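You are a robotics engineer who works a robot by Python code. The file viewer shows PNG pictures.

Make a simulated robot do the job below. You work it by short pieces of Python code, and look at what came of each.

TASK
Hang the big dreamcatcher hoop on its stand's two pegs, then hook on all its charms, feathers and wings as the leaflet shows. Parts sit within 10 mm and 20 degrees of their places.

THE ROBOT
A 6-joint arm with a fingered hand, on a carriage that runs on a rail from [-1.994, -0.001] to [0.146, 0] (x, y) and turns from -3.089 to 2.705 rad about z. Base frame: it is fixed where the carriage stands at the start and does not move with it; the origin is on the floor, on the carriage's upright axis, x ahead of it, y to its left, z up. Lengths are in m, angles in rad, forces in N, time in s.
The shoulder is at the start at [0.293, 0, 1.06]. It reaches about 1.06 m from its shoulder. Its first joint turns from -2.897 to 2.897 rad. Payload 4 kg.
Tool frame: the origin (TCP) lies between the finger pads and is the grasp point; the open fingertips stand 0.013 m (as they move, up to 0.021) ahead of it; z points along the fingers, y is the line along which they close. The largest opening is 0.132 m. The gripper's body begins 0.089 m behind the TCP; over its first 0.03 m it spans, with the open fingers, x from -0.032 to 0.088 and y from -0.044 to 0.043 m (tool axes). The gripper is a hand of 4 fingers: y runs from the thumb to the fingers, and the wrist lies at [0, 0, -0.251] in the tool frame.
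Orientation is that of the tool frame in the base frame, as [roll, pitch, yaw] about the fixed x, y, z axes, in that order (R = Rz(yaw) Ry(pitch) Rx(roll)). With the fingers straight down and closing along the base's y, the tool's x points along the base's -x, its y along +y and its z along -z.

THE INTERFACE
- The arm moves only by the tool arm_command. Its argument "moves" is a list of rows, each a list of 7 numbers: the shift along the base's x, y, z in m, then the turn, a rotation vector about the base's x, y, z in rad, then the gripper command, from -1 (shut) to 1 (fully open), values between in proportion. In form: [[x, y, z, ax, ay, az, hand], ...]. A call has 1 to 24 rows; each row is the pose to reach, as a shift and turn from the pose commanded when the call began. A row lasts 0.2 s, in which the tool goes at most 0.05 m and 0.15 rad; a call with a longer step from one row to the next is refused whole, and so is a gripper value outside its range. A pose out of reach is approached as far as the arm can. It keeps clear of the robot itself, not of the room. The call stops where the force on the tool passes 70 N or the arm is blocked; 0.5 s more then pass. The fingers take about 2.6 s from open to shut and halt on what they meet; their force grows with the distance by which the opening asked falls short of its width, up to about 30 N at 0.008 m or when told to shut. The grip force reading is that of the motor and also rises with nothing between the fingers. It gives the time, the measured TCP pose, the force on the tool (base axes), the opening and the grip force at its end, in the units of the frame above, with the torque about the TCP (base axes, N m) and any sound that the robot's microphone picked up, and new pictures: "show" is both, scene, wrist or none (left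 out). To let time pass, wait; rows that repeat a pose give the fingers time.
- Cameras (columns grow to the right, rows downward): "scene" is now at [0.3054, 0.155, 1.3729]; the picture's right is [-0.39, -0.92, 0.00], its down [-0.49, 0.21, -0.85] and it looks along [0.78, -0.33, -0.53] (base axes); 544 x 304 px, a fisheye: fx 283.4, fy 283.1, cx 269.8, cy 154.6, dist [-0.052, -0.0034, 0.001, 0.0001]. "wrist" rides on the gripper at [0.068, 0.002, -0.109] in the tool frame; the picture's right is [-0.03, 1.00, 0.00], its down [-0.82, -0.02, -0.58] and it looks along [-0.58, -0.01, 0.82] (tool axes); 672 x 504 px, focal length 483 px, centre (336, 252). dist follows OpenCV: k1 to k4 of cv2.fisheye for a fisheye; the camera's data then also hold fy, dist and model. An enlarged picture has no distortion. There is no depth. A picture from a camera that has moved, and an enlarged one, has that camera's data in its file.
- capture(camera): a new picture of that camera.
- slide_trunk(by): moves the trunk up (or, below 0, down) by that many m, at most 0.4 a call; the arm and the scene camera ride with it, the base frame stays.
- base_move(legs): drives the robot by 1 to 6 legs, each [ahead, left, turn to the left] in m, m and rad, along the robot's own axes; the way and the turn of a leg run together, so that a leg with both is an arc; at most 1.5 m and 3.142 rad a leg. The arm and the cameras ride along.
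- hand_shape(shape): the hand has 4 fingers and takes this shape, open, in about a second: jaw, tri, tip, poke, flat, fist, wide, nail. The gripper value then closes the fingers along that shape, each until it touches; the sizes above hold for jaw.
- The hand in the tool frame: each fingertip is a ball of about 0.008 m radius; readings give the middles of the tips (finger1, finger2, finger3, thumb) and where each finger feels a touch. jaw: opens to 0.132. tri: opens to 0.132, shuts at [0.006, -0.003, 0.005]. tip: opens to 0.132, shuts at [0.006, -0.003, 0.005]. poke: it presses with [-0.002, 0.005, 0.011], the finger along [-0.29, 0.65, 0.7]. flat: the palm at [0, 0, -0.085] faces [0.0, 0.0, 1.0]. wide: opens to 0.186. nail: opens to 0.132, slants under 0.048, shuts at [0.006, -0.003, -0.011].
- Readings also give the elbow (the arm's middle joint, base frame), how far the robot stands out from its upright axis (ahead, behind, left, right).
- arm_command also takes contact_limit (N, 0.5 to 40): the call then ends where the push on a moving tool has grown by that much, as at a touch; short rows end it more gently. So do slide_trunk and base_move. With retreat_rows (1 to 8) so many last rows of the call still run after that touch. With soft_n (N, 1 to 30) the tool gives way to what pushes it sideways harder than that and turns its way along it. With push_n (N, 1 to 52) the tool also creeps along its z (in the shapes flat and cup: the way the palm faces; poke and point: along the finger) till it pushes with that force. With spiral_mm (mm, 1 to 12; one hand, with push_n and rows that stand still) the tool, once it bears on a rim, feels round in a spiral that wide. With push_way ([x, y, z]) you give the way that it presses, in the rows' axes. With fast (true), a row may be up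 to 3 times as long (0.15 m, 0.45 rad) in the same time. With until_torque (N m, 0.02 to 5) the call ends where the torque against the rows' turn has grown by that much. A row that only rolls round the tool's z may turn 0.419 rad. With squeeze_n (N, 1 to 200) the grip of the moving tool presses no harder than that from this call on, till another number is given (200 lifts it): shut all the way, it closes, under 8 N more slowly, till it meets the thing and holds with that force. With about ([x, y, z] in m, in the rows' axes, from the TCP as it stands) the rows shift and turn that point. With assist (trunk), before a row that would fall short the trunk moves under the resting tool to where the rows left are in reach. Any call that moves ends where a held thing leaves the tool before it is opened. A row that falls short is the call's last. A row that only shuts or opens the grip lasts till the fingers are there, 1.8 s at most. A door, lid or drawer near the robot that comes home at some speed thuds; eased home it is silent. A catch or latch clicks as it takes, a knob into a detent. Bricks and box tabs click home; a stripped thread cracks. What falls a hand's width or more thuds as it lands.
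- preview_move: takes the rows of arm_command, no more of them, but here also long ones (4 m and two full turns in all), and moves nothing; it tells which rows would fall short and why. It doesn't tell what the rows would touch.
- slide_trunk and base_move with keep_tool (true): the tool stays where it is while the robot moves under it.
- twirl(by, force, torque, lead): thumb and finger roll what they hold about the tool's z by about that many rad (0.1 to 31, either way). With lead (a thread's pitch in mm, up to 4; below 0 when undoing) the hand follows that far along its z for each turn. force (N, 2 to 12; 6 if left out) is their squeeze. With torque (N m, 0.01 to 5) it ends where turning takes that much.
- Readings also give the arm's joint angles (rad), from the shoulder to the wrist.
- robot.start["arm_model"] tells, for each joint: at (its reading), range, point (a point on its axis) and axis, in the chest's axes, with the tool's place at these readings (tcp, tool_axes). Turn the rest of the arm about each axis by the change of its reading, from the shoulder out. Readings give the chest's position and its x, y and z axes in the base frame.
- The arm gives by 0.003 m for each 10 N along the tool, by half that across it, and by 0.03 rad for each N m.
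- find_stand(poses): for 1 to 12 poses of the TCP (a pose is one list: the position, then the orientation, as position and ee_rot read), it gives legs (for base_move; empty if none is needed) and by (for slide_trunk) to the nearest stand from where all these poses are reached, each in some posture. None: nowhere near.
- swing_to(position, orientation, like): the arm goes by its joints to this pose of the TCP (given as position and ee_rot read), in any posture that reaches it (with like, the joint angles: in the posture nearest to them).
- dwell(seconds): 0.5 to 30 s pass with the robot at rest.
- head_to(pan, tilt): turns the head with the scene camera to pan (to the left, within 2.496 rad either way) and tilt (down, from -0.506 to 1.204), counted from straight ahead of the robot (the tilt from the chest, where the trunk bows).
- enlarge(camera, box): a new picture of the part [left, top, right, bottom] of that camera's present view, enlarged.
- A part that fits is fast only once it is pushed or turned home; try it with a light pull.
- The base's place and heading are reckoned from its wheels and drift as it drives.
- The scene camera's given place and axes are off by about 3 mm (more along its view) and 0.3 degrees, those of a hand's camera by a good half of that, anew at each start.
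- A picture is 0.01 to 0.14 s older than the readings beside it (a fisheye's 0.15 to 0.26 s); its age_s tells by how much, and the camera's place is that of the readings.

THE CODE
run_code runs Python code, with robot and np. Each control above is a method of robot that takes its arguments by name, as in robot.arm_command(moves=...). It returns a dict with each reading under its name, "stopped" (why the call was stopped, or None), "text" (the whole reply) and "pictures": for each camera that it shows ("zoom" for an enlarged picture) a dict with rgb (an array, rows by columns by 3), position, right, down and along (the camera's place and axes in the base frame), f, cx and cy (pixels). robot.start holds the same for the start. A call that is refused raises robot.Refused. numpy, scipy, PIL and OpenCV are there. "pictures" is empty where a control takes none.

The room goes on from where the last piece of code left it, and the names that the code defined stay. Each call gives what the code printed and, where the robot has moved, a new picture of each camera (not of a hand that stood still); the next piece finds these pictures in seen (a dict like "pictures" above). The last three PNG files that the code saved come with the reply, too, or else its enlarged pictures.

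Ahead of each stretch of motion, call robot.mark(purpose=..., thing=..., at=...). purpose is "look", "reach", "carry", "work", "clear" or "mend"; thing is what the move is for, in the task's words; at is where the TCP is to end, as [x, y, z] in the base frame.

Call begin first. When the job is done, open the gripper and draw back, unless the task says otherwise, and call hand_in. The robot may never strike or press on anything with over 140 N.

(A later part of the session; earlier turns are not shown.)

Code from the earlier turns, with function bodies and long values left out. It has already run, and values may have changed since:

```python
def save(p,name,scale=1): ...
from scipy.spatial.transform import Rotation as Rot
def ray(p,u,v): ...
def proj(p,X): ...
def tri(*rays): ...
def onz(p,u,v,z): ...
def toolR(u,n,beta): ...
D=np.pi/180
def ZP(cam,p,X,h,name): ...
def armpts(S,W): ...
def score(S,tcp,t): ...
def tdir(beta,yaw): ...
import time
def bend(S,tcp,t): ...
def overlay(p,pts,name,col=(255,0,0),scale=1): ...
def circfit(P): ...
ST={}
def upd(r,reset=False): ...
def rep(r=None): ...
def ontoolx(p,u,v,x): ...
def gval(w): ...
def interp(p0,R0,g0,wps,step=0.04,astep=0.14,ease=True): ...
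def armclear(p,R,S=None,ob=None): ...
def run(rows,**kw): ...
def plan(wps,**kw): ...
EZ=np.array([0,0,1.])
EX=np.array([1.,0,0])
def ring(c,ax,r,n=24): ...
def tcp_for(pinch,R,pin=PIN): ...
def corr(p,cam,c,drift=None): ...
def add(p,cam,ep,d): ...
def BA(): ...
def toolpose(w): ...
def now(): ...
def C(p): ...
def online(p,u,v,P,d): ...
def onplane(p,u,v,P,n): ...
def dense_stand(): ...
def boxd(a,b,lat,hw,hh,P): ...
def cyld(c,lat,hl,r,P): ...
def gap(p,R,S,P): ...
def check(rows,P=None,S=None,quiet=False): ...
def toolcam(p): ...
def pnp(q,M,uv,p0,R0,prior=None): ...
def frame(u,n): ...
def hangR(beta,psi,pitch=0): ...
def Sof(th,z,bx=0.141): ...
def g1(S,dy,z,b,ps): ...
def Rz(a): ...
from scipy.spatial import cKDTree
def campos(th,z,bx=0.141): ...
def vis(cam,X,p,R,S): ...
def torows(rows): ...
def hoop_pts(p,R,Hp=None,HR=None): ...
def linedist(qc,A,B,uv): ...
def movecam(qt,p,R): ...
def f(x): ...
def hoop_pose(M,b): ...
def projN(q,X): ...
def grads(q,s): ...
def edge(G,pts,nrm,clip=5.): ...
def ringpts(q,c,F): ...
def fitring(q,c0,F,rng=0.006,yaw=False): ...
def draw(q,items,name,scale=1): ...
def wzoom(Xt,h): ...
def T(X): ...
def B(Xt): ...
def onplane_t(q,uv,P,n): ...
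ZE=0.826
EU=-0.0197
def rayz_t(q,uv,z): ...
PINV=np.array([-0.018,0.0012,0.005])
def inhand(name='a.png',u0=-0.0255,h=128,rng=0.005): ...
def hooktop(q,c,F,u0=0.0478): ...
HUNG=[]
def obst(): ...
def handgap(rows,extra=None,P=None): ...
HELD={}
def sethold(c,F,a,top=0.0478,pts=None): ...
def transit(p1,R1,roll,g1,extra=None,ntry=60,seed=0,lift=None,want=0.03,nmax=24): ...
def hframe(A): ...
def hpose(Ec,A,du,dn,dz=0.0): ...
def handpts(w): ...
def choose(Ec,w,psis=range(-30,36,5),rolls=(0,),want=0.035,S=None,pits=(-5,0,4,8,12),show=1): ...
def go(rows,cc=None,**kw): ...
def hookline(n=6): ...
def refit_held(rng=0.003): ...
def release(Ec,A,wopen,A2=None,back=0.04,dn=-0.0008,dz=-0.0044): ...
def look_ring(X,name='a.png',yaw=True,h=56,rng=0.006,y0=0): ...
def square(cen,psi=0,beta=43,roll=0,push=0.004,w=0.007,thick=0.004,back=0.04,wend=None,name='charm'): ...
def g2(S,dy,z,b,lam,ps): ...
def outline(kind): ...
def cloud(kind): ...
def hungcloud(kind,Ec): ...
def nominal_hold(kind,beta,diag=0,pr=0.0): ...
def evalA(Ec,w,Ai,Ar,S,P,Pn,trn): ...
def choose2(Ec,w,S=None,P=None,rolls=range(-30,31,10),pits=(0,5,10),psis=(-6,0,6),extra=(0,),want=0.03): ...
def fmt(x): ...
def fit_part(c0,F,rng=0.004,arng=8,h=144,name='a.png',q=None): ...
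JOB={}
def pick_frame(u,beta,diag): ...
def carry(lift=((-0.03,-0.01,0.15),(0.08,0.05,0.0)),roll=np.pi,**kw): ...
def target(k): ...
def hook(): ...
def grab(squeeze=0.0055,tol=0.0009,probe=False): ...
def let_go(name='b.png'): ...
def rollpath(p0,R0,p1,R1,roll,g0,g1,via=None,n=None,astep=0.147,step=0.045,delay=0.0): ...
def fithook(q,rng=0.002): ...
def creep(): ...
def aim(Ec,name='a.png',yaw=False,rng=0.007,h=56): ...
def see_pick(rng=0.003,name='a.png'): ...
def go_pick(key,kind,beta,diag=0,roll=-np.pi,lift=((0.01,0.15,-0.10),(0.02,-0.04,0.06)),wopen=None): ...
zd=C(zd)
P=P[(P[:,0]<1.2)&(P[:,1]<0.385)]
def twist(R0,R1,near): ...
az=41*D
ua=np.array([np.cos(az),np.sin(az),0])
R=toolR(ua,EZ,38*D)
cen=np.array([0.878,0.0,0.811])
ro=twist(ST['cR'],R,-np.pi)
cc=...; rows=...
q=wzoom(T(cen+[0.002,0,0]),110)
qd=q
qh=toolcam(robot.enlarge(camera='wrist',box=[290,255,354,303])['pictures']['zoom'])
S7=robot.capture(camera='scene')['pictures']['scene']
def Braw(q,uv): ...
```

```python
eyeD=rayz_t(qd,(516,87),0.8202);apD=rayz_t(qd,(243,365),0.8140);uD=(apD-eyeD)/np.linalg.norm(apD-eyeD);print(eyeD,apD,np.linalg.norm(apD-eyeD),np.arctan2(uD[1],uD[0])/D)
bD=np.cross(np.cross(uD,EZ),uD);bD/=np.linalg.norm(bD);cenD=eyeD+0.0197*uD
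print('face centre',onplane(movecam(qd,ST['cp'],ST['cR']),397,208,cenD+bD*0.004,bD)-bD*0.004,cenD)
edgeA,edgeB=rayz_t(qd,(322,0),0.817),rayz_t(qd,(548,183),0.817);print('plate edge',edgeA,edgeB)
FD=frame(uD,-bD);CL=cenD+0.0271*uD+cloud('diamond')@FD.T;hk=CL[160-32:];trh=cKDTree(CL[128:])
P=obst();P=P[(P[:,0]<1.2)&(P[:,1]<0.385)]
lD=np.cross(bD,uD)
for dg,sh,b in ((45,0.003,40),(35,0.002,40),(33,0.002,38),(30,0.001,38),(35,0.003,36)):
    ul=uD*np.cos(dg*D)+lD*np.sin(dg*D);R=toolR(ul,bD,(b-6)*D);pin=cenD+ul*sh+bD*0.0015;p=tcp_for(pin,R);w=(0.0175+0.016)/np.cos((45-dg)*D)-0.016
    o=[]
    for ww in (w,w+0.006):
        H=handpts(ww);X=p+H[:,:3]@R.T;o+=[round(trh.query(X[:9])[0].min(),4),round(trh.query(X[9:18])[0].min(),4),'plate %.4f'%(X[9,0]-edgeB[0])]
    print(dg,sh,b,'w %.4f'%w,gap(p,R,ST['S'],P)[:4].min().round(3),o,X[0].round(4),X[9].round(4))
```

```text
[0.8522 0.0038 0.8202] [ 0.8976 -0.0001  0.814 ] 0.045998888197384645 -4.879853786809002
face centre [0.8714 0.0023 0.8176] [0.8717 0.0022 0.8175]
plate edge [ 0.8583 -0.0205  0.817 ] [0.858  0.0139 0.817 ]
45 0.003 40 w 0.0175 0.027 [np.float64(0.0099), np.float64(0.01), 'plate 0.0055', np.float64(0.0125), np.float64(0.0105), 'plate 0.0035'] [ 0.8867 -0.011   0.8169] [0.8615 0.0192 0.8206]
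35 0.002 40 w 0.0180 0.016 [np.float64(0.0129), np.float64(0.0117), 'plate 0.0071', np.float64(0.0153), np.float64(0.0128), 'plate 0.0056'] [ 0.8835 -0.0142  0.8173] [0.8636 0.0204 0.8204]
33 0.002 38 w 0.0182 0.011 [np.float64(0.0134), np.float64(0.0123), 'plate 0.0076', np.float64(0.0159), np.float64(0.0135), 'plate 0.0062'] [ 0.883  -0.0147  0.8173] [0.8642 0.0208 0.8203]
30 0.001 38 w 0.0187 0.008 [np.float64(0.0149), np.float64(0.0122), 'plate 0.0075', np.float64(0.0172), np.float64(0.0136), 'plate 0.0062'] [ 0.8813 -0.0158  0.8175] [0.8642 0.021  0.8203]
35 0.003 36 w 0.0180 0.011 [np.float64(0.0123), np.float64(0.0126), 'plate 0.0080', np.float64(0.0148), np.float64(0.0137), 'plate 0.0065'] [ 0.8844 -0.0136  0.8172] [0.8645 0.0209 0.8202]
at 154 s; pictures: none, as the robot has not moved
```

```python
dg=40*D;ul=uD*np.cos(dg)+lD*np.sin(dg);Rd=toolR(ul,bD,36*D);pin=cenD+ul*0.004+bD*0.002;tg=tcp_for(pin,Rd,PINV);w=0.0177;off=-Rd[:,1]*0.002
print(gap(tg,Rd,ST['S'],P))
g=gval(w+0.0065)
rows=plan([(tg+off+[0,0,0.016],Rd,g,0.01)],astep=0.06);rows+=rows[-1:];check(rows,P);run(rows)
time.sleep(0.4);FDt=ST['cR'].T@frame(uD,bD);q=wzoom(T(eyeD),64);c,_,s=fitring(q,T(eyeD),FDt,0.004);e=rayz_t(q,proj(q,c),0.8202)-eyeD;print(e,s,B(c))
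tg=tg+e;eyeD=eyeD+e;cenD=cenD+e
r=run([(tg+off+[0,0,d],Rd,g) for d in (0.009,0.005,0.002,0,0)],contact_limit=3);rep();print(r.get('touch'))
q=wzoom(T(cenD),112);c,_,s=fitring(q,T(eyeD),FDt,0.003);print(B(c)-eyeD,s);draw(q,[(ringpts(q,c,FDt)[0][::2],(255,0,0)),(projN(q,[PINV])[0],(0,255,0))],'a.png')
```

```text
[0.0322 0.0217 0.0267 0.0583 1.291  0.67  ]
4 rows; gaps upper/elbow/fore/hand [0.0326 0.0226 0.0307 0.0617] bend 1.21..1.31 reach 0.667
[ 0.0017 -0.002   0.    ] 0.993135700464723 [0.8537 0.0018 0.8196]
t 156.4 stop None p [0.8712, -0.0074, 0.8344] F [0.0, -0.1, 0.1] w 0.0232 gf 0.1 
  q [0.234, 1.176, 0.0, 1.358, -0.333, 1.299, -1.983] chest [0.3648, 0.0595, 1.1795] elbow [0.772, 0.0705, 1.307] base [0.1413, -0.0028, 0.257]
None
[-0.0009  0.0012 -0.0028] 0.9740848942494653
at 156 s; pictures: scene, wrist, a.png
```

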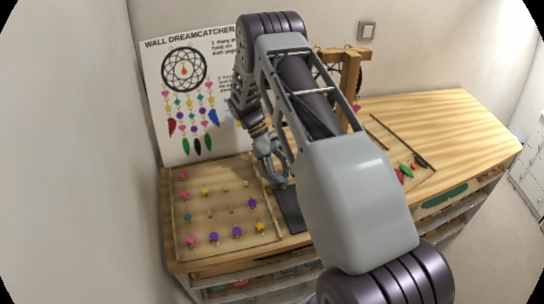

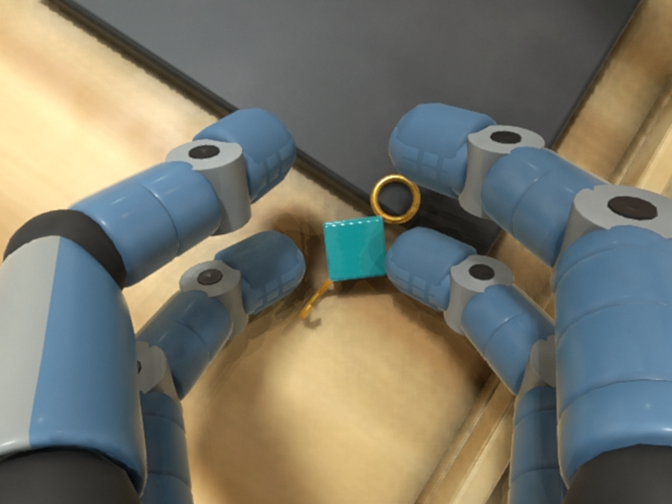

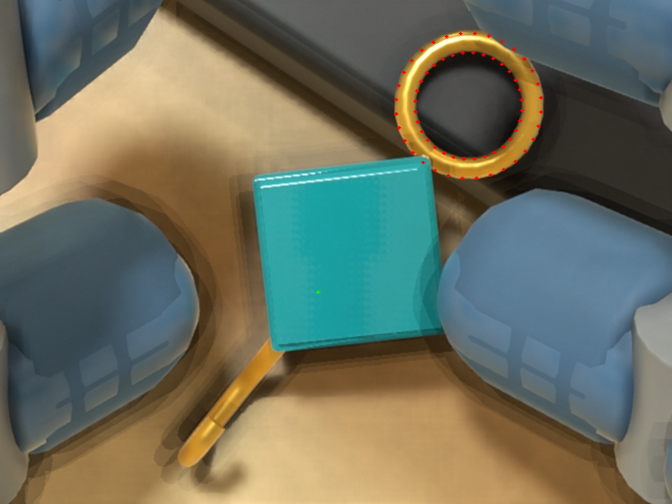

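```python
p=ST['cp']+Rd[:,1]*0.003
r=run([(p,Rd,g)]*2,contact_limit=4);rep();print(r.get('touch'));time.sleep(0.4)
q=wzoom(T(cenD),112);c,_,s=fitring(q,T(eyeD),FDt,0.003);print(B(c)-eyeD,s,'eye from pinch',FDt.T@(c-PINV));draw(q,[(ringpts(q,c,FDt)[0][::2],(255,0,0)),(projN(q,[PINV])[0],(0,255,0))],'a.png')
```

```text
t 157.0 stop None p [0.8697, -0.0053, 0.8343] F [0.1, 0.2, 0.0] w 0.0232 gf 0.1 
  q [0.229, 1.175, 0.0, 1.363, -0.332, 1.295, -1.979] chest [0.3649, 0.0595, 1.1795] elbow [0.7739, 0.0717, 1.3072] base [0.1413, -0.0028, 0.257]
None
[-0.0009  0.0011 -0.0004] 0.9873191723322394 eye from pinch [ 0.0023 -0.0231 -0.0026]
at 157 s; pictures: scene, wrist, a.png
```

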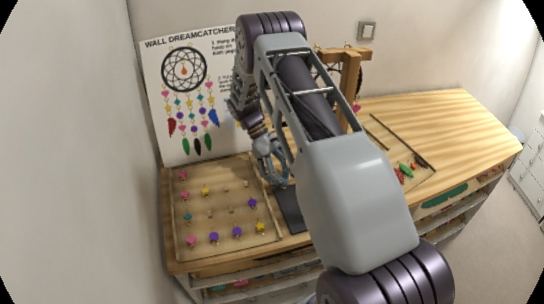

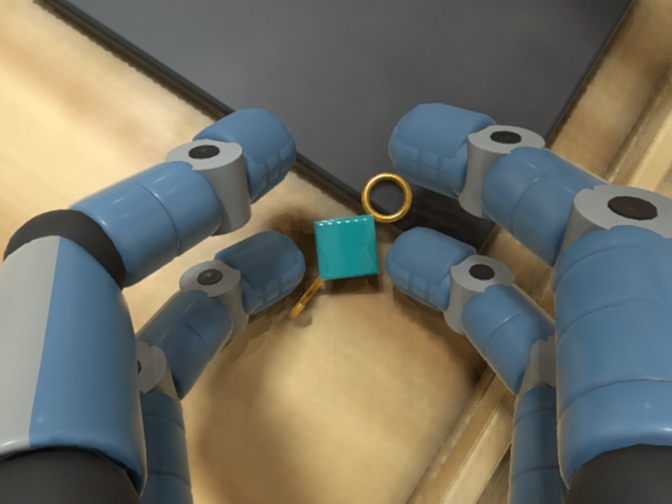

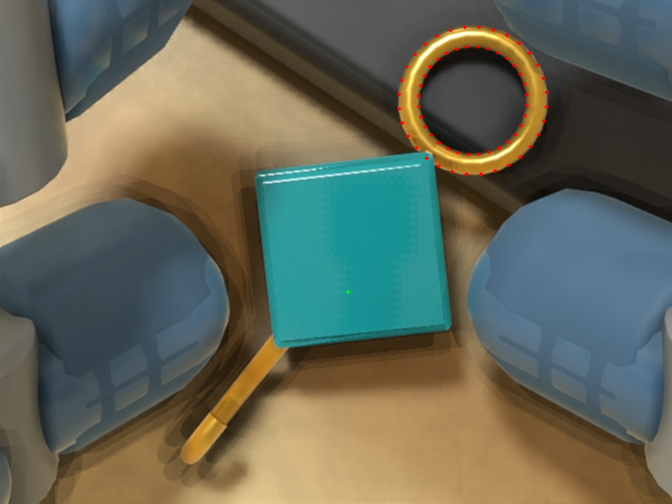

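```python
p=ST['cp']-bD*0.0013-ul*0.0005
r=run([(p,Rd,g),(p,Rd,gval(w+0.002))]+[(p,Rd,gval(w-0.0055))]*3,squeeze_n=5);rep();print(r.get('touch'),[t[1] for t in r['fingertips']])
t=r.get('touch');assert t and t[1] and t[2]
r=run([(p+d,Rd,ST['g']) for d in np.array([[0.001,0.001,0.003],[0.003,0.002,0.009],[0.004,0.005,0.02]])]);print(r.get('touch'));time.sleep(0.2)
q=wzoom(PINV,112);c,_,s=fitring(q,c,FDt,0.004);print(s,'eye from pinch',FDt.T@(c-PINV));draw(q,[(ringpts(q,c,FDt)[0][::2],(255,0,0)),(projN(q,[PINV])[0],(0,255,0))],'a.png')
```

```text
t 158.7 stop None p [0.8707, -0.0066, 0.834] F [-0.7, 0.4, 3.4] w 0.0118 gf 0.1 
  q [0.23, 1.173, 0.0, 1.367, -0.332, 1.292, -1.979] chest [0.3648, 0.0595, 1.1795] elbow [0.7736, 0.0702, 1.3057] base [0.1413, -0.0028, 0.257]
[None, [-0.0207, 0.0094, 0.0082], [-0.0204, -0.0089, 0.009], None] [0.0126, 0.0151, -0.0156, -0.0138]
None
0.9023452108793356 eye from pinch [ 0.0083 -0.0227 -0.0236]
at 160 s; pictures: scene, wrist, a.png
```

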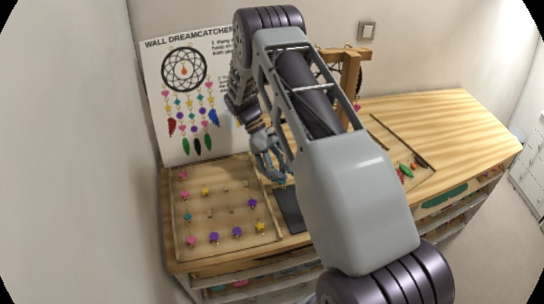

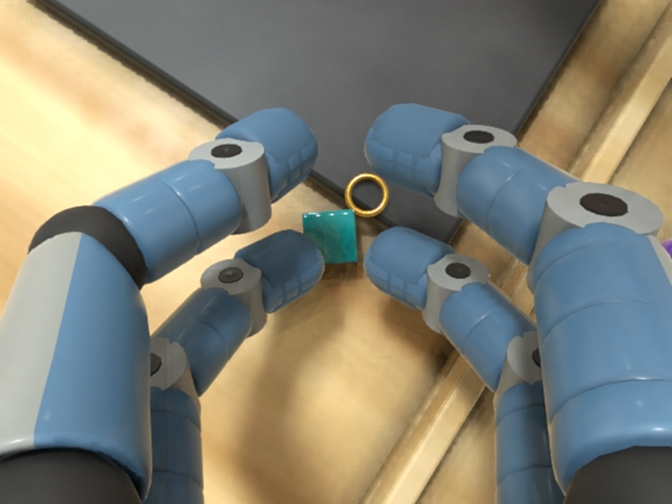

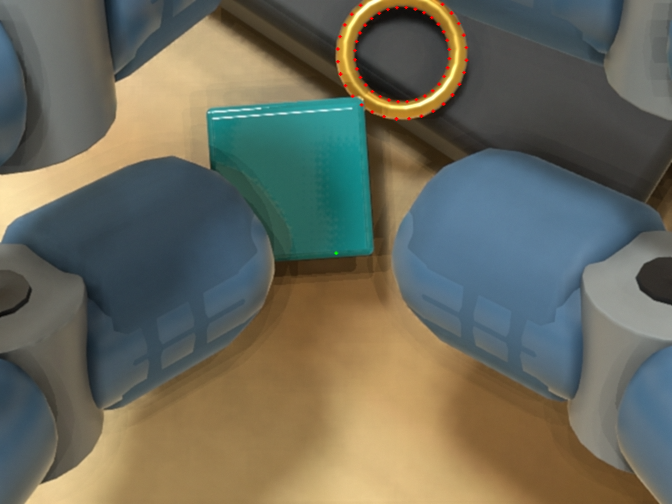

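```python
FDt=ST['cR'].T@frame(uD,bD);eyeN=rayz_t(q,proj(q,c),0.8202);print(eyeN-eyeD,B(c))
qq=movecam(q,ST['cp'],ST['cR']);cs=[onplane(qq,*v,cenD+bD*0.004,bD) for v in ((207,108),(364,97),(374,254))];print(cs,(cs[0]+cs[2])/2-bD*0.004-cenD)
dshift=(cs[0]+cs[2])/2-bD*0.004-cenD;cenD=cenD+dshift;eyeD=eyeN;u2=cenD-eyeD;print(np.arctan2(u2[1],u2[0])/D)
pin=cenD+ul*0.0040-bD*0.0016;tg=tcp_for(pin,Rd,PINV)
r=run([(tg+[0,0,0.018],Rd,g)]*2+[(tg+[0,0,d],Rd,g) for d in (0.011,0.006)]+[(tg+[0,0,0.006],Rd,g)]);time.sleep(0.4)
q=wzoom(T(eyeD),64);c,_,s=fitring(q,T(eyeD),FDt,0.003);e=rayz_t(q,proj(q,c),0.8202)-eyeD;print(e,s);tg=tg+e;eyeD=eyeD+e;cenD=cenD+e
r=run([(tg+[0,0,d],Rd,g) for d in (0.004,0.002,0,0,0)],contact_limit=3);rep();print(r.get('touch'),r.get('mean force'));time.sleep(0.3)
q=wzoom(T(cenD),112);c,_,s=fitring(q,T(eyeD),FDt,0.003);print(B(c)-eyeD,s,'eye from pinch',FDt.T@(c-PINV));draw(q,[(ringpts(q,c,FDt)[0][::2],(255,0,0)),(projN(q,[PINV])[0],(0,255,0))],'a.png')
```

```text
[0.0003 0.0001 0.    ] [0.8534 0.0019 0.8176]
[array([ 0.8721, -0.0128,  0.8216]), array([0.8615, 0.0011, 0.8232]), array([0.8753, 0.0118, 0.8215])] [-0.0002 -0.0006  0.    ]
-7.049180308568981
[0.0011 0.0016 0.    ] 0.9912560366811419
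t 162.1 stop None p [0.8706, -0.0047, 0.8312] F [-0.3, 0.1, -0.2] w 0.023 gf 0.0 
  q [0.229, 1.18, 0.0, 1.36, -0.33, 1.293, -1.977] chest [0.3649, 0.0595, 1.1795] elbow [0.7712, 0.0688, 1.3051] base [0.1413, -0.0028, 0.257]
None [0.09, -0.33, 0.05]
[-0.0012 -0.0006 -0.0017] 0.9848543698946362 eye from pinch [ 0.0026 -0.0233 -0.0002]
at 162 s; pictures: scene, wrist, a.png
```

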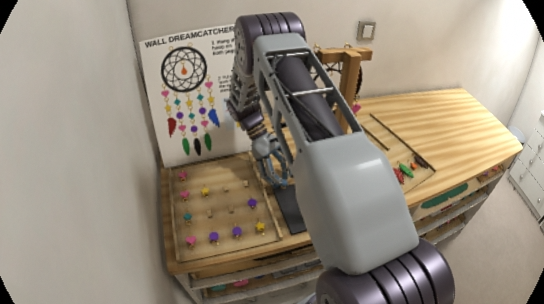

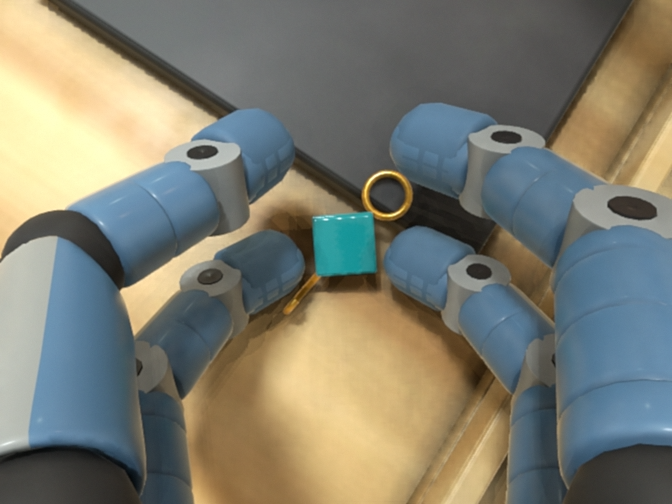

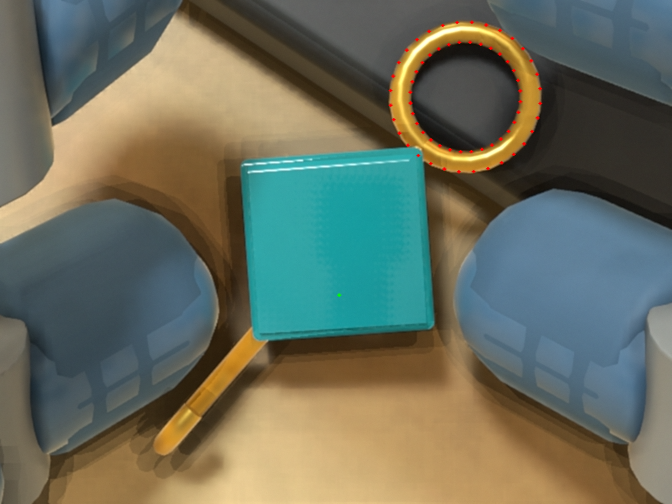

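```python
p=ST['cp']-bD*0.0022-ul*0.0008
r=run([(p,Rd,g)]*2,contact_limit=3);print(r['stopped'],r.get('touch'),r['contact_force'])
r=run([(p,Rd,gval(w+0.002))]+[(p,Rd,gval(w-0.0048))]*3,squeeze_n=5);rep();print(r.get('touch'),[t[1] for t in r['fingertips']])
t=r.get('touch');assert t and t[1] and t[2] and max(t[1][2],t[2][2])<0.008
r=run([(p+d,Rd,ST['g']) for d in np.array([[0.001,0.001,0.003],[0.003,0.002,0.009],[0.004,0.005,0.02]])]);print(r.get('touch'));time.sleep(0.2)
q=wzoom(PINV,112);c,_,s=fitring(q,c,FDt,0.004);print(s,'eye from pinch',FDt.T@(c-PINV));draw(q,[(ringpts(q,c,FDt)[0][::2],(255,0,0)),(projN(q,[PINV])[0],(0,255,0))],'a.png')
```

```text
None None [0.2, 0.1, 0.1]
t 164.5 stop None p [0.8685, -0.0043, 0.8296] F [0.5, 1.0, 0.0] w 0.0152 gf 4.9 
  q [0.229, 1.183, 0.0, 1.361, -0.332, 1.288, -1.976] chest [0.3649, 0.0595, 1.1795] elbow [0.7719, 0.0712, 1.3038] base [0.1413, -0.0028, 0.257]
[None, [-0.0187, 0.0088, 0.0038], [-0.018, -0.0103, 0.0046], None] [0.0082, 0.0155, -0.0158, -0.0106]
[None, [-0.0194, 0.0087, 0.0045], [-0.0174, -0.0101, 0.0058], None]
0.6115007662561732 eye from pinch [ 0.0014 -0.0219  0.0015]
at 166 s; pictures: scene, wrist, a.png
```

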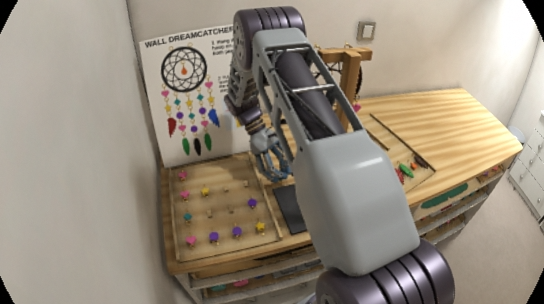

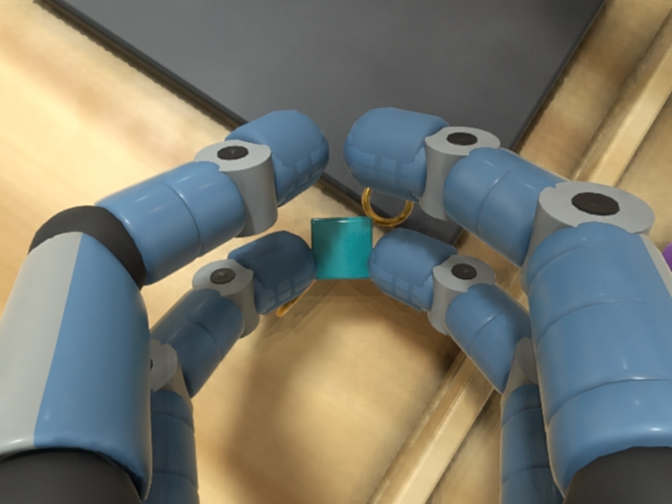

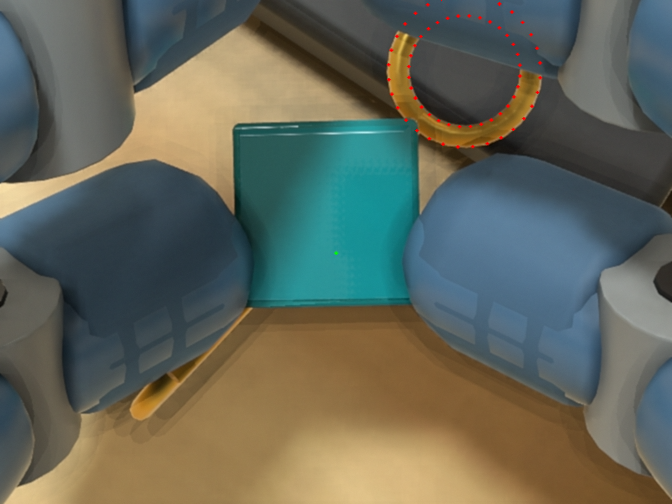

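```python
nb=FDt[:,2];cb=onplane(q,326.5,213,c+nb*0.004,nb)-nb*0.004;ub=(cb-c)/np.linalg.norm(cb-c);print(np.linalg.norm(cb-c),FDt.T@ub)
Fb=frame(ub,nb)   # r,u and the upper (back) face, tool frame
Rpl=frame(EX,EZ)@Fb.T;cpl=np.array([0.8147+0.005,0.1755,0.8275]);tgp=cpl-Rpl@cb
robot.mark(purpose='mend',thing='diamond charm',at=list(map(float,tgp)))
rows=rollpath(ST['cp'],ST['cR'],tgp+[0,0,0.018],Rpl,0,ST['g'],ST['g'],via=[ST['cp']+[0,0.03,0.035],tgp+[0.01,-0.03,0.05]],step=0.03);cc=check(rows,obst());print(handgap(rows).min())
r=go(rows+rows[-1:],cc);rep();print(r.get('touch'));time.sleep(0.4)
q=wzoom(PINV,128);draw(q,[(projN(q,[T([0.8147+a,0.1755+b,0.822]) for a in (-0.0102,0.0128) for b in (-0.006,0.006)])[0],(255,0,0))],'a.png')
```

```text
0.01958633465815449 [ 0.0919  0.9958 -0.    ]
7 rows; gaps upper/elbow/fore/hand [0.0511 0.0419 0.0562 0.0662] bend 1.10..1.27 reach 0.656
0.04248943544929816
t 167.5 stop None p [0.8169, 0.1683, 0.8572] F [0.2, 0.3, 0.0] w 0.0152 gf 4.8 
  q [-0.11, 1.012, 0.0, 1.628, -0.274, 1.101, -1.791] chest [0.3649, 0.0595, 1.1795] elbow [0.7178, 0.1974, 1.3706] base [0.1413, -0.0028, 0.257]
[None, [-0.0191, 0.009, 0.0054], [-0.0178, -0.0099, 0.0046], None]
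at 167 s; pictures: scene, wrist, a.png
```

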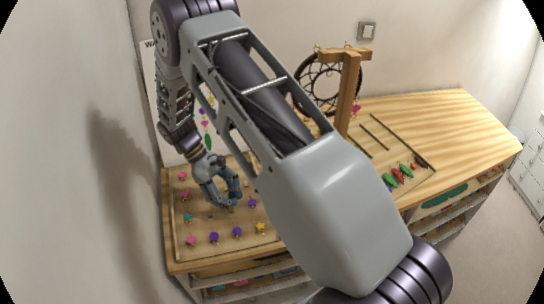

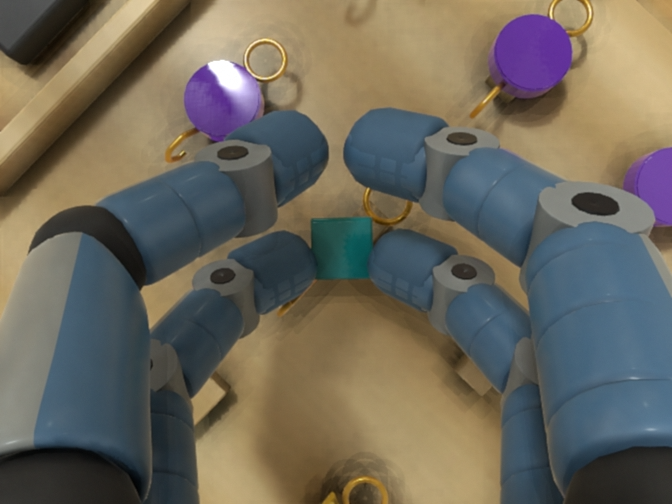

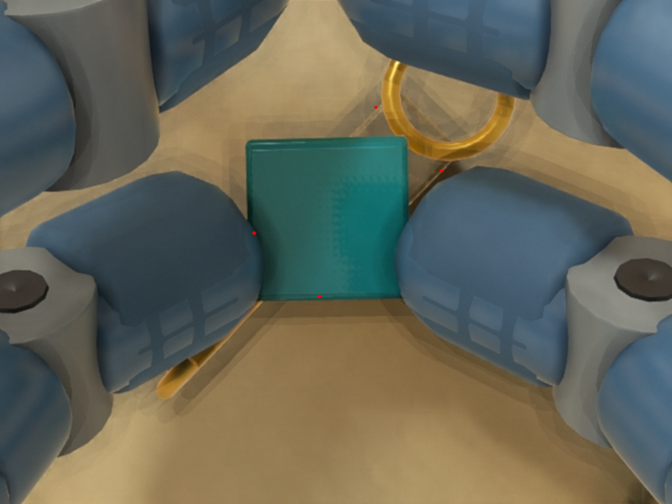

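```python
r=run([(tgp+[0,0,d],Rpl,ST['g']) for d in (0.009,0.003,0,0)],contact_limit=3);rep()
r=run([(tgp,Rpl,gval(0.027))]*3);time.sleep(0.2)
JOB['cen']=cpl.copy();JOB['cen'][2]=ZE;save(wzoom(PINV,128),'a.png',0.75)
def back_hold(beta,diag,shift=0.0015):
    """hand on the part's back, leaning toward u turned by diag to +r"""
    l=np.array([np.sin(diag),np.cos(diag),0]);R=toolR(l,[0,0,-1],beta);F=R.T;HELD['F']=F;HELD['apex']=PINV+F@(np.array([0,0.0271,0])-l*shift);HELD['kind']='diamond';HELD['cloud']=HELD['apex']+cloud('diamond')[::2]@F.T
Ec=np.array([0.794,-0.1085,1.1087]);P=obst();Pn=P[np.linalg.norm(P-Ec,axis=1)<0.3];trn=cKDTree(Pn);Pa=P[(P[:,0]<1.2)&(P[:,1]<0.385)][::2];res=[]
for b in (10,20,30):
  for ps in (0,8,15,22,30):
    for ro in (-15,0,15):
      for pt_ in (-10,0,10):
        A=np.array([ps,pt_,ro])*D;o=[]
        for dg in (-30,-43):
            back_hold(b*D,dg*D)
            for pose,ww in ((hpose(Ec,A,-0.012,0.0),0.017),(hpose(Ec,A,-0.012,0.009),0.017),(hpose(Ec,A,0.003,0.009),0.017),(hpose(Ec,A,0.001,-0.001),0.017),(hpose(Ec,A,0,0,-0.0044),0.027)):
                H=handpts(ww);d=trn.query(pose[0]+H[:,:3]@pose[1].T)[0]-H[:,3];near=H[:,2]>-0.03;o.append((d[near].min(),d[~near].min()))
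        o=np.array(o).min(0);gp=gap(*hpose(Ec,A,0,0),ST['S'],Pa)
        res.append((min(o[0],0.003)*4000+min(o[1],0.012)*1000-ps*0.3-abs(ro)*0.15-abs(pt_)*0.1,b,ps,pt_,ro,*o.round(4),gp.round(3)))
res.sort(key=lambda x:-x[0])
for x in res[:8]: print(x)
```

```text
t 168.8 stop None p [0.8142, 0.1687, 0.8391] F [-0.9, 0.3, 0.6] w 0.0152 gf 4.9 
  q [-0.112, 1.044, 0.0, 1.621, -0.274, 1.079, -1.784] chest [0.3649, 0.0595, 1.1795] elbow [0.7256, 0.1995, 1.3611] base [0.1413, -0.0028, 0.257]
(np.float64(-7.350238246574812), 10, 30, 10, -15, np.float64(-0.0006), np.float64(0.0073), array([0.16 , 0.162, 0.14 , 0.058, 1.591, 0.401]))
(np.float64(-8.662048808557845), 20, 30, 10, 0, np.float64(-0.0016), np.float64(0.0076), array([0.167, 0.175, 0.143, 0.06 , 1.507, 0.422]))
(np.float64(-12.297645944066193), 10, 30, 0, 0, np.float64(-0.0017), np.float64(0.0034), array([0.176, 0.189, 0.149, 0.057, 1.447, 0.389]))
(np.float64(-13.458482280100668), 10, 22, 0, -15, np.float64(-0.0016), np.float64(0.0019), array([0.18 , 0.196, 0.146, 0.048, 1.414, 0.355]))
(np.float64(-13.90477017283469), 10, 30, 0, -15, np.float64(-0.0019), np.float64(0.0047), array([0.179, 0.193, 0.149, 0.062, 1.418, 0.39 ]))
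(np.float64(-14.85778647969194), 20, 22, 10, -15, np.float64(-0.0022), np.float64(0.0038), array([0.176, 0.19 , 0.145, 0.054, 1.432, 0.376]))
(np.float64(-15.821880013866974), 20, 30, 0, 0, np.float64(-0.003), np.float64(0.0051), array([0.184, 0.204, 0.144, 0.058, 1.356, 0.415]))
(np.float64(-16.400100679082065), 20, 30, 10, -15, np.float64(-0.002), np.float64(0.0037), array([0.173, 0.184, 0.146, 0.059, 1.447, 0.411]))
at 170 s; pictures: scene, wrist, a.png
```

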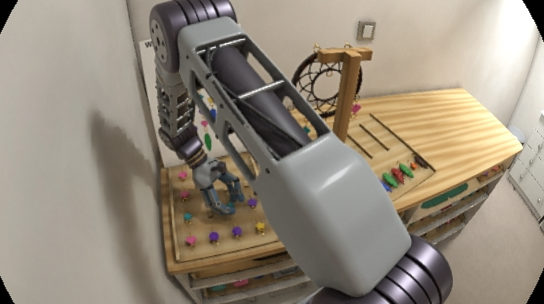

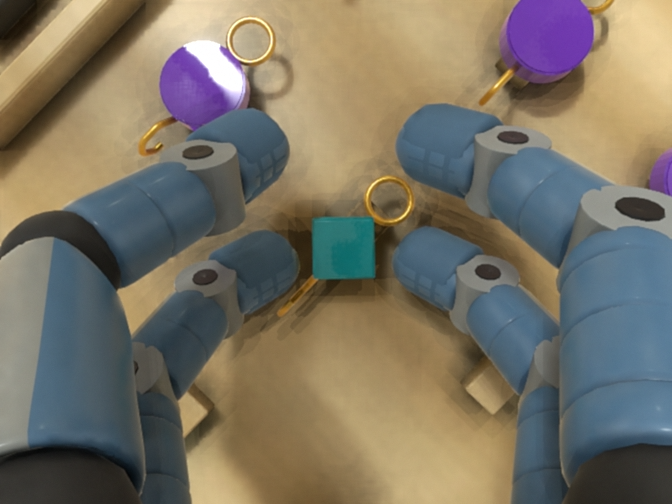

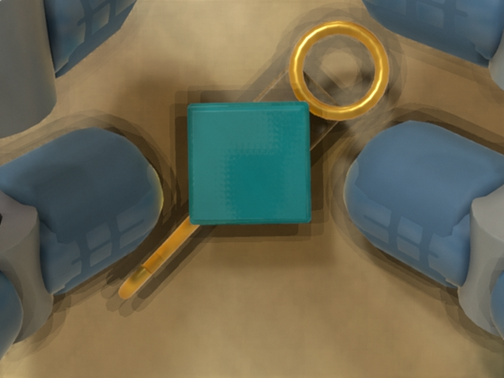

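```python
def evb(b,ps,pt_,ro,dgs=(-30,-43),verbose=False):
    A=np.array([ps,pt_,ro])*D;o=[]
    for dg in dgs:
        back_hold(b*D,dg*D)
        for j,(pose,ww) in enumerate(((hpose(Ec,A,-0.012,0.0),0.015),(hpose(Ec,A,-0.012,0.009),0.015),(hpose(Ec,A,0.003,0.009),0.015),(hpose(Ec,A,0.001,-0.001),0.015),(hpose(Ec,A,0,0,-0.0044),0.025))):
            H=handpts(ww);X=pose[0]+H[:,:3]@pose[1].T;d,ii=trn.query(X);d=d-H[:,3];post=Pn[ii][:,0]<0.76;o.append((d[~post].min(),d[post].min() if post.any() else 1))
            if verbose: k=np.where(~post)[0][d[~post].argmin()];print(dg,j,np.round(o[-1],4),H[k,:3].round(3),(Pn[ii[k]]-Ec).round(3))
    return np.array(o).min(0)
res=[]
for b in (5,12,20,28):
  for ps in (25,32,38):
    for ro in (-25,-15,-5,5):
      for pt_ in (0,8,16):
        o=evb(b,ps,pt_,ro);res.append((min(o[0],0.003)*4000+min(o[1],0.014)*1000-ps*0.4-abs(ro)*0.15-abs(pt_)*0.15,b,ps,pt_,ro,*map(float,o.round(4))))
res.sort(key=lambda x:-x[0])
for x in res[:6]: print(np.round(x,4))
evb(*res[0][1:5],verbose=True)
```

```text
[  0.23     5.      32.      16.     -25.       0.0014   0.0137]
[ -1.3774   5.      38.      16.     -25.       0.0015   0.0183]
[ -1.786    5.      32.       8.     -25.       0.0005   0.0148]
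[ -2.2936   5.      25.      16.     -25.       0.001    0.0098]
[ -4.9307   5.      38.       8.     -25.       0.0003   0.02  ]
[ -5.3397  12.      32.      16.     -25.      -0.0001   0.0163]
-30 0 [0.0162 0.0279] [-0.018  0.02  -0.001] [-0.002 -0.001 -0.007]
-30 1 [0.0137 0.0305] [ 0.018  0.028 -0.014] [ 0.     0.037 -0.065]
-30 2 [0.0059 0.0233] [-0.018  0.02  -0.001] [-0.002  0.005 -0.006]
-30 3 [0.0047 0.0218] [-0.018 -0.028 -0.014] [-0.001 -0.04  -0.02 ]
-30 4 [0.0105 0.0185] [-0.018  0.02   0.005] [-0.002  0.005 -0.006]
-43 0 [0.0121 0.0224] [-0.018  0.02  -0.001] [-0.002 -0.001 -0.007]
-43 1 [0.0085 0.0246] [ 0.018  0.024 -0.008] [ 0.     0.037 -0.062]
-43 2 [0.0014 0.0175] [-0.018  0.024 -0.008] [-0.002  0.005 -0.006]
-43 3 [0.002  0.0166] [-0.018  0.02  -0.001] [-0.002 -0.001 -0.007]
-43 4 [0.0062 0.0137] [-0.018  0.02   0.005] [-0.002  0.005 -0.006]
at 170 s; pictures: none, as the robot has not moved
```

```python
q=wzoom(T(JOB['cen']+EX*EU),64);c,_,s=fitring(q,T(JOB['cen']+EX*EU),ST['cR'].T@frame(EX,EZ),0.003);eye=rayz_t(q,proj(q,c),ZE);print(eye,B(c),s)
u=np.array([np.cos(0.0),np.sin(0.0),0]);cen=eye-EU*u
dg=-31*D;l=np.array([np.cos(dg),np.sin(dg),0]);Rb=toolR(l,EZ,7*D);tg=tcp_for(cen+l*0.0012-[0,0,0.002],Rb,PINV)
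pin0=ST['cp']+ST['cR']@PINV;R0=ST['cR'];rv=Rot.from_matrix(Rb@R0.T).as_rotvec();n=int(np.ceil(np.linalg.norm(rv)/0.14));g=gval(0.029)
rows=[(ST['cp']+[0,0,d],R0,g) for d in (0.008,0.02)]
for i in range(1,n+1):
    R=Rot.from_rotvec(rv*i/n).as_matrix()@R0;rows.append((tcp_for(pin0+(cen-pin0)*i/n+[0,0,0.026],R,PINV),R,g))
rows+=[(tg+[0,0,0.02],Rb,g)]*2;cc=check(rows,obst());r=go(rows,cc);rep();time.sleep(0.4)
Ft=ST['cR'].T@frame(EX,EZ);q=wzoom(T(cen),128);c,_,s=fitring(q,T(eye),Ft,0.005);print(B(c)-eye,s);draw(q,[(ringpts(q,c,Ft)[0][::2],(255,0,0)),(projN(q,[T(rayz_t(q,proj(q,c),ZE)+np.array(v)) for v in ((0.0195,0.0124,0.0035),(0.0195,-0.0124,0.0035),(0.0468,0,0))])[0],(0,0,255))],'a.png')
```

```text
[0.7996 0.1758 0.826 ] [0.7997 0.1758 0.827 ] 0.9727538417582502
15 rows; gaps upper/elbow/fore/hand [0.1233 0.1217 0.0705 0.0655] bend 0.39..1.10 reach 0.608
t 173.3 stop None p [0.8037, 0.1826, 0.8504] F [-0.4, 0.2, -0.3] w 0.0273 gf 0.0 
  q [0.028, 0.796, 0.0, 2.053, 0.213, 0.391, -0.998] chest [0.3649, 0.0595, 1.1795] elbow [0.6859, 0.1344, 1.4474] base [0.1413, -0.0028, 0.257]
[0.0005 0.0005 0.0007] 0.9604910836723637
at 173 s; pictures: scene, wrist, a.png
```

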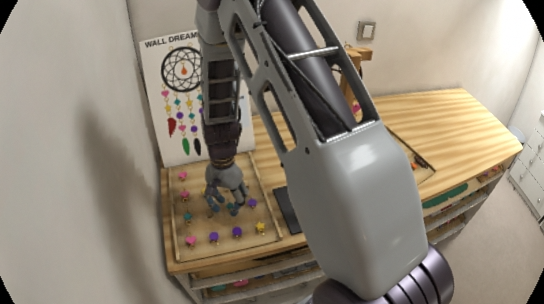

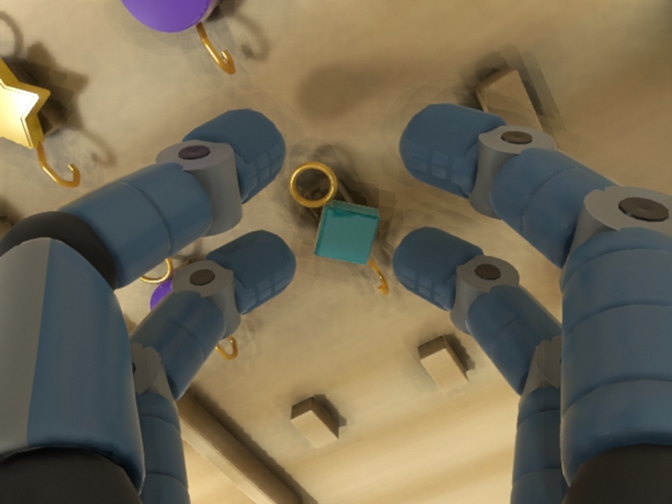

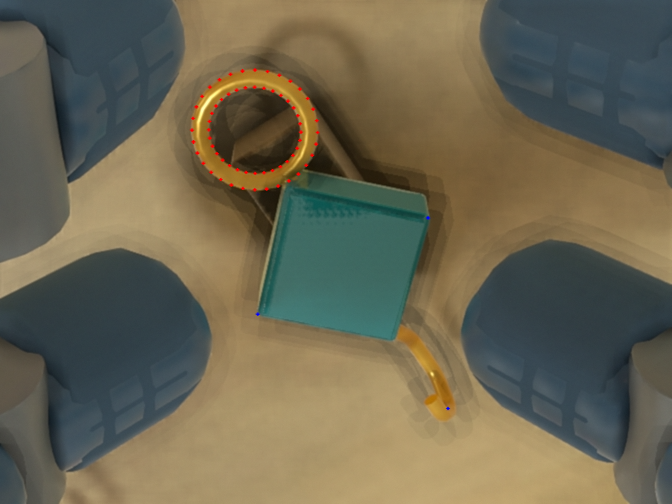

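```python
import inspect
np.set_printoptions(precision=4,suppress=True)
for k in ['GRIP','CP','EYE','NEXT','JOB','ST','ZE','EU','PINV','tg','Rb','cen','eye','l','g','Ft','OUT','FW','SEQ']:
    print(k,globals()[k])
print({k:(v if not hasattr(v,'shape') or v.size<12 else v.shape) for k,v in HELD.items()})
print(type(HUNG), len(HUNG))
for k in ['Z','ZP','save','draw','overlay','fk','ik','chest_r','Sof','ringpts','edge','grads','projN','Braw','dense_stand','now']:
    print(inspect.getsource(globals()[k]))
```

```text
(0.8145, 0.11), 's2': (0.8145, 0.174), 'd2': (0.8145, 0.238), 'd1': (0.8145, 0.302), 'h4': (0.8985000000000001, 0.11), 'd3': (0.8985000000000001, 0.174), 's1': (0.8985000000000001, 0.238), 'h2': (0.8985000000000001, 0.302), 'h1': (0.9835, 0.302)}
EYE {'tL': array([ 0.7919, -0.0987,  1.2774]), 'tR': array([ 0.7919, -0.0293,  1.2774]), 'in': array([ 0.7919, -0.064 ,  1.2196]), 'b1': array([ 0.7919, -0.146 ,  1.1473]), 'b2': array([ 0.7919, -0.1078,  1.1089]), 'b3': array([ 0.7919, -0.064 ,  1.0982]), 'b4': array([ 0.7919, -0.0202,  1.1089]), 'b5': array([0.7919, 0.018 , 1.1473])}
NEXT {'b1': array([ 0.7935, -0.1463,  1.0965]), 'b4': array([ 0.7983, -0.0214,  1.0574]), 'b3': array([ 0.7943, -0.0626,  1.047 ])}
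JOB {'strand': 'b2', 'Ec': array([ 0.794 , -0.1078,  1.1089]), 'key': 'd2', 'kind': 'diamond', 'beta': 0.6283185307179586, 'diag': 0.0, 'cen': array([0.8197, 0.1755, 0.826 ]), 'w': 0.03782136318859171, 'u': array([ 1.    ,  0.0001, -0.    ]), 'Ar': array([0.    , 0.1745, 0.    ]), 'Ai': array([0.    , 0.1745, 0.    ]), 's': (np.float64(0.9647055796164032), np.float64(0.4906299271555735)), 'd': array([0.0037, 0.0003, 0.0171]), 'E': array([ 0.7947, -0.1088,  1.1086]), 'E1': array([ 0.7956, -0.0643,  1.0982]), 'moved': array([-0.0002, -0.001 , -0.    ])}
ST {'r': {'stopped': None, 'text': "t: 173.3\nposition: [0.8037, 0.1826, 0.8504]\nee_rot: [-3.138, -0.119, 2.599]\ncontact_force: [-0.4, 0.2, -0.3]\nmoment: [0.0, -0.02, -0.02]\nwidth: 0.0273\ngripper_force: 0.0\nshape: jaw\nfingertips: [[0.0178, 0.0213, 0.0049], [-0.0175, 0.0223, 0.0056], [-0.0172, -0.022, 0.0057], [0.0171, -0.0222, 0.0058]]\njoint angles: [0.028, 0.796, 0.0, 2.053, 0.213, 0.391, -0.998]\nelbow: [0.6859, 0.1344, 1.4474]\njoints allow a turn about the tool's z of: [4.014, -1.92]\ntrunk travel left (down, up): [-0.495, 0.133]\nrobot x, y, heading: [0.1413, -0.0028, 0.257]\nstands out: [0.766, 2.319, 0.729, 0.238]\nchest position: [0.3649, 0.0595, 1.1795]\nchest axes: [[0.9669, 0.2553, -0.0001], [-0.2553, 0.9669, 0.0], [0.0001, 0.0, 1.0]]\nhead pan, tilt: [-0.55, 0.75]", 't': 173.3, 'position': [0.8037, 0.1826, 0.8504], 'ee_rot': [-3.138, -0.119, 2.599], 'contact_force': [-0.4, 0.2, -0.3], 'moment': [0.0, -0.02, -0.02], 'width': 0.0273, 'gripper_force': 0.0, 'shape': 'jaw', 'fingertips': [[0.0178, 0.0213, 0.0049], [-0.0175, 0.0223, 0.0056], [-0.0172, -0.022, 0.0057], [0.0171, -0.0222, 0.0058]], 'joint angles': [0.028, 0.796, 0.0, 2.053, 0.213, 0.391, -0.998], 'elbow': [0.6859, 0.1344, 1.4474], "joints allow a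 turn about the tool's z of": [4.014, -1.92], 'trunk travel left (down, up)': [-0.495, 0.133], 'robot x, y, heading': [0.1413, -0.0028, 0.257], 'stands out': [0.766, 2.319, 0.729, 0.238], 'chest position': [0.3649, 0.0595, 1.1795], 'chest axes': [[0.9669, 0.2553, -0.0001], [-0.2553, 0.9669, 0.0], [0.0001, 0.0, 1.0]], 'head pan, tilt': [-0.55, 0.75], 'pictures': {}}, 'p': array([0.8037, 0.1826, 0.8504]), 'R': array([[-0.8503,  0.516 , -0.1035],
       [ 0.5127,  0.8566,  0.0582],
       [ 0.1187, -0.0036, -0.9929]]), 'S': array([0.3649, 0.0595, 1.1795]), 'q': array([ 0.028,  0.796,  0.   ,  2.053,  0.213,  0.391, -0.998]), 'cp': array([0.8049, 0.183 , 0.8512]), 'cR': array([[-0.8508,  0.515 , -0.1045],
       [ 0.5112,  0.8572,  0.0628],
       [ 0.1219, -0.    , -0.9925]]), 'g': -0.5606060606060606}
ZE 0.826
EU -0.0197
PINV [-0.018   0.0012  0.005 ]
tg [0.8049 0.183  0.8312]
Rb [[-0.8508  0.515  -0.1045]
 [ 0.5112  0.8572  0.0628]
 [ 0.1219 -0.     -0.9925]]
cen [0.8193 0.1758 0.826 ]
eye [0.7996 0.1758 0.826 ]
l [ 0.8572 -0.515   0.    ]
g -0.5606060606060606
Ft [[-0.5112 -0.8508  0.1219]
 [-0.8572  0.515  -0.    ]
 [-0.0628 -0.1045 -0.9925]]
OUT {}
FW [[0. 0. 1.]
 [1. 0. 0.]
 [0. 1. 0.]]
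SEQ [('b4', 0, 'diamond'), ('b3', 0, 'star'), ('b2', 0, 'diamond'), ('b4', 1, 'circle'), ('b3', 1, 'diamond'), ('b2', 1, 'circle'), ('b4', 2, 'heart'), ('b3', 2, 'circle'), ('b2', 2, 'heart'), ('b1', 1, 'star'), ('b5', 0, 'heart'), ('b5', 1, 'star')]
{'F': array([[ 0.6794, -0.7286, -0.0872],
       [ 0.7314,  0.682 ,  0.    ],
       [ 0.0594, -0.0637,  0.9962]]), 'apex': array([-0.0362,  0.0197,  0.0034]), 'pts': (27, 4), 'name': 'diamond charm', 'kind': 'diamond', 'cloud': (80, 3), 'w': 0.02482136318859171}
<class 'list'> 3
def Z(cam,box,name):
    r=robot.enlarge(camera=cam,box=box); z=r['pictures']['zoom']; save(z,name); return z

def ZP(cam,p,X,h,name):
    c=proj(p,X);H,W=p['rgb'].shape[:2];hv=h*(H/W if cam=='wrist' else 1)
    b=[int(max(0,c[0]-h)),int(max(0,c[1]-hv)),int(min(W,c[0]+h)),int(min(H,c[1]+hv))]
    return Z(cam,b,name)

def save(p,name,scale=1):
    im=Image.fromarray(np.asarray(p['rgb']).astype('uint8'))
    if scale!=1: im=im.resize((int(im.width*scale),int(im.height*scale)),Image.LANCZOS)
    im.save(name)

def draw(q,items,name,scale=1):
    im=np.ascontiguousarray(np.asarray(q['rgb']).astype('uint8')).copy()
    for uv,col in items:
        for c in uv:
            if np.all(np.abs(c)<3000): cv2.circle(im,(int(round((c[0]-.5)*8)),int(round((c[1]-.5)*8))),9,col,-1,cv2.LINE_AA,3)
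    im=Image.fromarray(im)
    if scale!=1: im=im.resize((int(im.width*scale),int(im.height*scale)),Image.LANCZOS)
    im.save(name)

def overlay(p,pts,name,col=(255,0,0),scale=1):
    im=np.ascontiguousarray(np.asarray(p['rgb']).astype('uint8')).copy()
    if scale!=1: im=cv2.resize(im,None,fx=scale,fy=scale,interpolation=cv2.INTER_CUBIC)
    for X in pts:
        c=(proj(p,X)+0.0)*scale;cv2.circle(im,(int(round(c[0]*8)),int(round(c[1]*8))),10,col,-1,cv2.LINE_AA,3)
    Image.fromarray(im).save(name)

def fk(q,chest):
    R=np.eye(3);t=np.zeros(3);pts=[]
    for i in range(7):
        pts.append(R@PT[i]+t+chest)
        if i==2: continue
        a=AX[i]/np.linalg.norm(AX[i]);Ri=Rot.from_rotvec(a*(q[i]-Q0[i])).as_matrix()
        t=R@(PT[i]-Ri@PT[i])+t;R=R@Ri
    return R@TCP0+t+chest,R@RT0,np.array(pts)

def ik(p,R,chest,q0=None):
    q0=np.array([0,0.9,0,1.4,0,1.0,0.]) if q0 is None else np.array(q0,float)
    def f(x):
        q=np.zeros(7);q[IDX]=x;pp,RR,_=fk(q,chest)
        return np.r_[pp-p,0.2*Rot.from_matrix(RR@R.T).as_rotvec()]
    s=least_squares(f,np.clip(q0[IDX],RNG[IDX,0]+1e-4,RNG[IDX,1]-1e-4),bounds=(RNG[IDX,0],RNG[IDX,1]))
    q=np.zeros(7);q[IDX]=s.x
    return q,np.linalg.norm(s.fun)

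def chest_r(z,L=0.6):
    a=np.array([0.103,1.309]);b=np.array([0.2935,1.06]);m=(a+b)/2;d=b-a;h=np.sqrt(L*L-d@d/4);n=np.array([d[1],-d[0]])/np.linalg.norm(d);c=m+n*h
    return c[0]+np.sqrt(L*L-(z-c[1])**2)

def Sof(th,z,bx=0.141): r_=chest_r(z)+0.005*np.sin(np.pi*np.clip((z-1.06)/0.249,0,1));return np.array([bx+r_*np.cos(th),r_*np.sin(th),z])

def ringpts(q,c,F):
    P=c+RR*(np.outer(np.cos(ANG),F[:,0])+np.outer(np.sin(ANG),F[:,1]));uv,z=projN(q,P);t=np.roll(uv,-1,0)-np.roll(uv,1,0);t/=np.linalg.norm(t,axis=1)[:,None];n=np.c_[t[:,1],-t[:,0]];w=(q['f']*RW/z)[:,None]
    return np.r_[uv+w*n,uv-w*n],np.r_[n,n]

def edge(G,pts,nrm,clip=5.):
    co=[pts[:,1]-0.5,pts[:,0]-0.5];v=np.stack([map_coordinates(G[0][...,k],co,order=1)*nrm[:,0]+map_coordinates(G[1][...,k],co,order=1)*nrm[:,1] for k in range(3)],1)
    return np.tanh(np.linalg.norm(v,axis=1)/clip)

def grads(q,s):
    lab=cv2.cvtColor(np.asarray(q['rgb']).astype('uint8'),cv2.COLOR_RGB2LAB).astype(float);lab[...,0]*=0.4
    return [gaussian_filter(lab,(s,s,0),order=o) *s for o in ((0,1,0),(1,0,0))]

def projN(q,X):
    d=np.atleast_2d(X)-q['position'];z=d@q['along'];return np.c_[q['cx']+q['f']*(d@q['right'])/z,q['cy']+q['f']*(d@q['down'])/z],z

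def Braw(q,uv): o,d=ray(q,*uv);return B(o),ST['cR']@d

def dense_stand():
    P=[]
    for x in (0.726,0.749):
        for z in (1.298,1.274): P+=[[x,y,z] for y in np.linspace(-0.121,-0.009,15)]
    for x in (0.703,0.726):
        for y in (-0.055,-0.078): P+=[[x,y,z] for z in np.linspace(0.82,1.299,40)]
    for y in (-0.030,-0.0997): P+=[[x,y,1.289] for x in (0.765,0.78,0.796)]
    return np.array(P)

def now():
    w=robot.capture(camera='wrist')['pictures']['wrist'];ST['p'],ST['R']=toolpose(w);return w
at 173 s; pictures: none, as the robot has not moved
```

```python
w=robot.capture(camera='wrist')['pictures']['wrist'];save(w,'a.png')
s=robot.capture(camera='scene')['pictures']['scene'];save(s,'b.png',2)
```

```text
at 173 s; pictures: a.png, b.png
```

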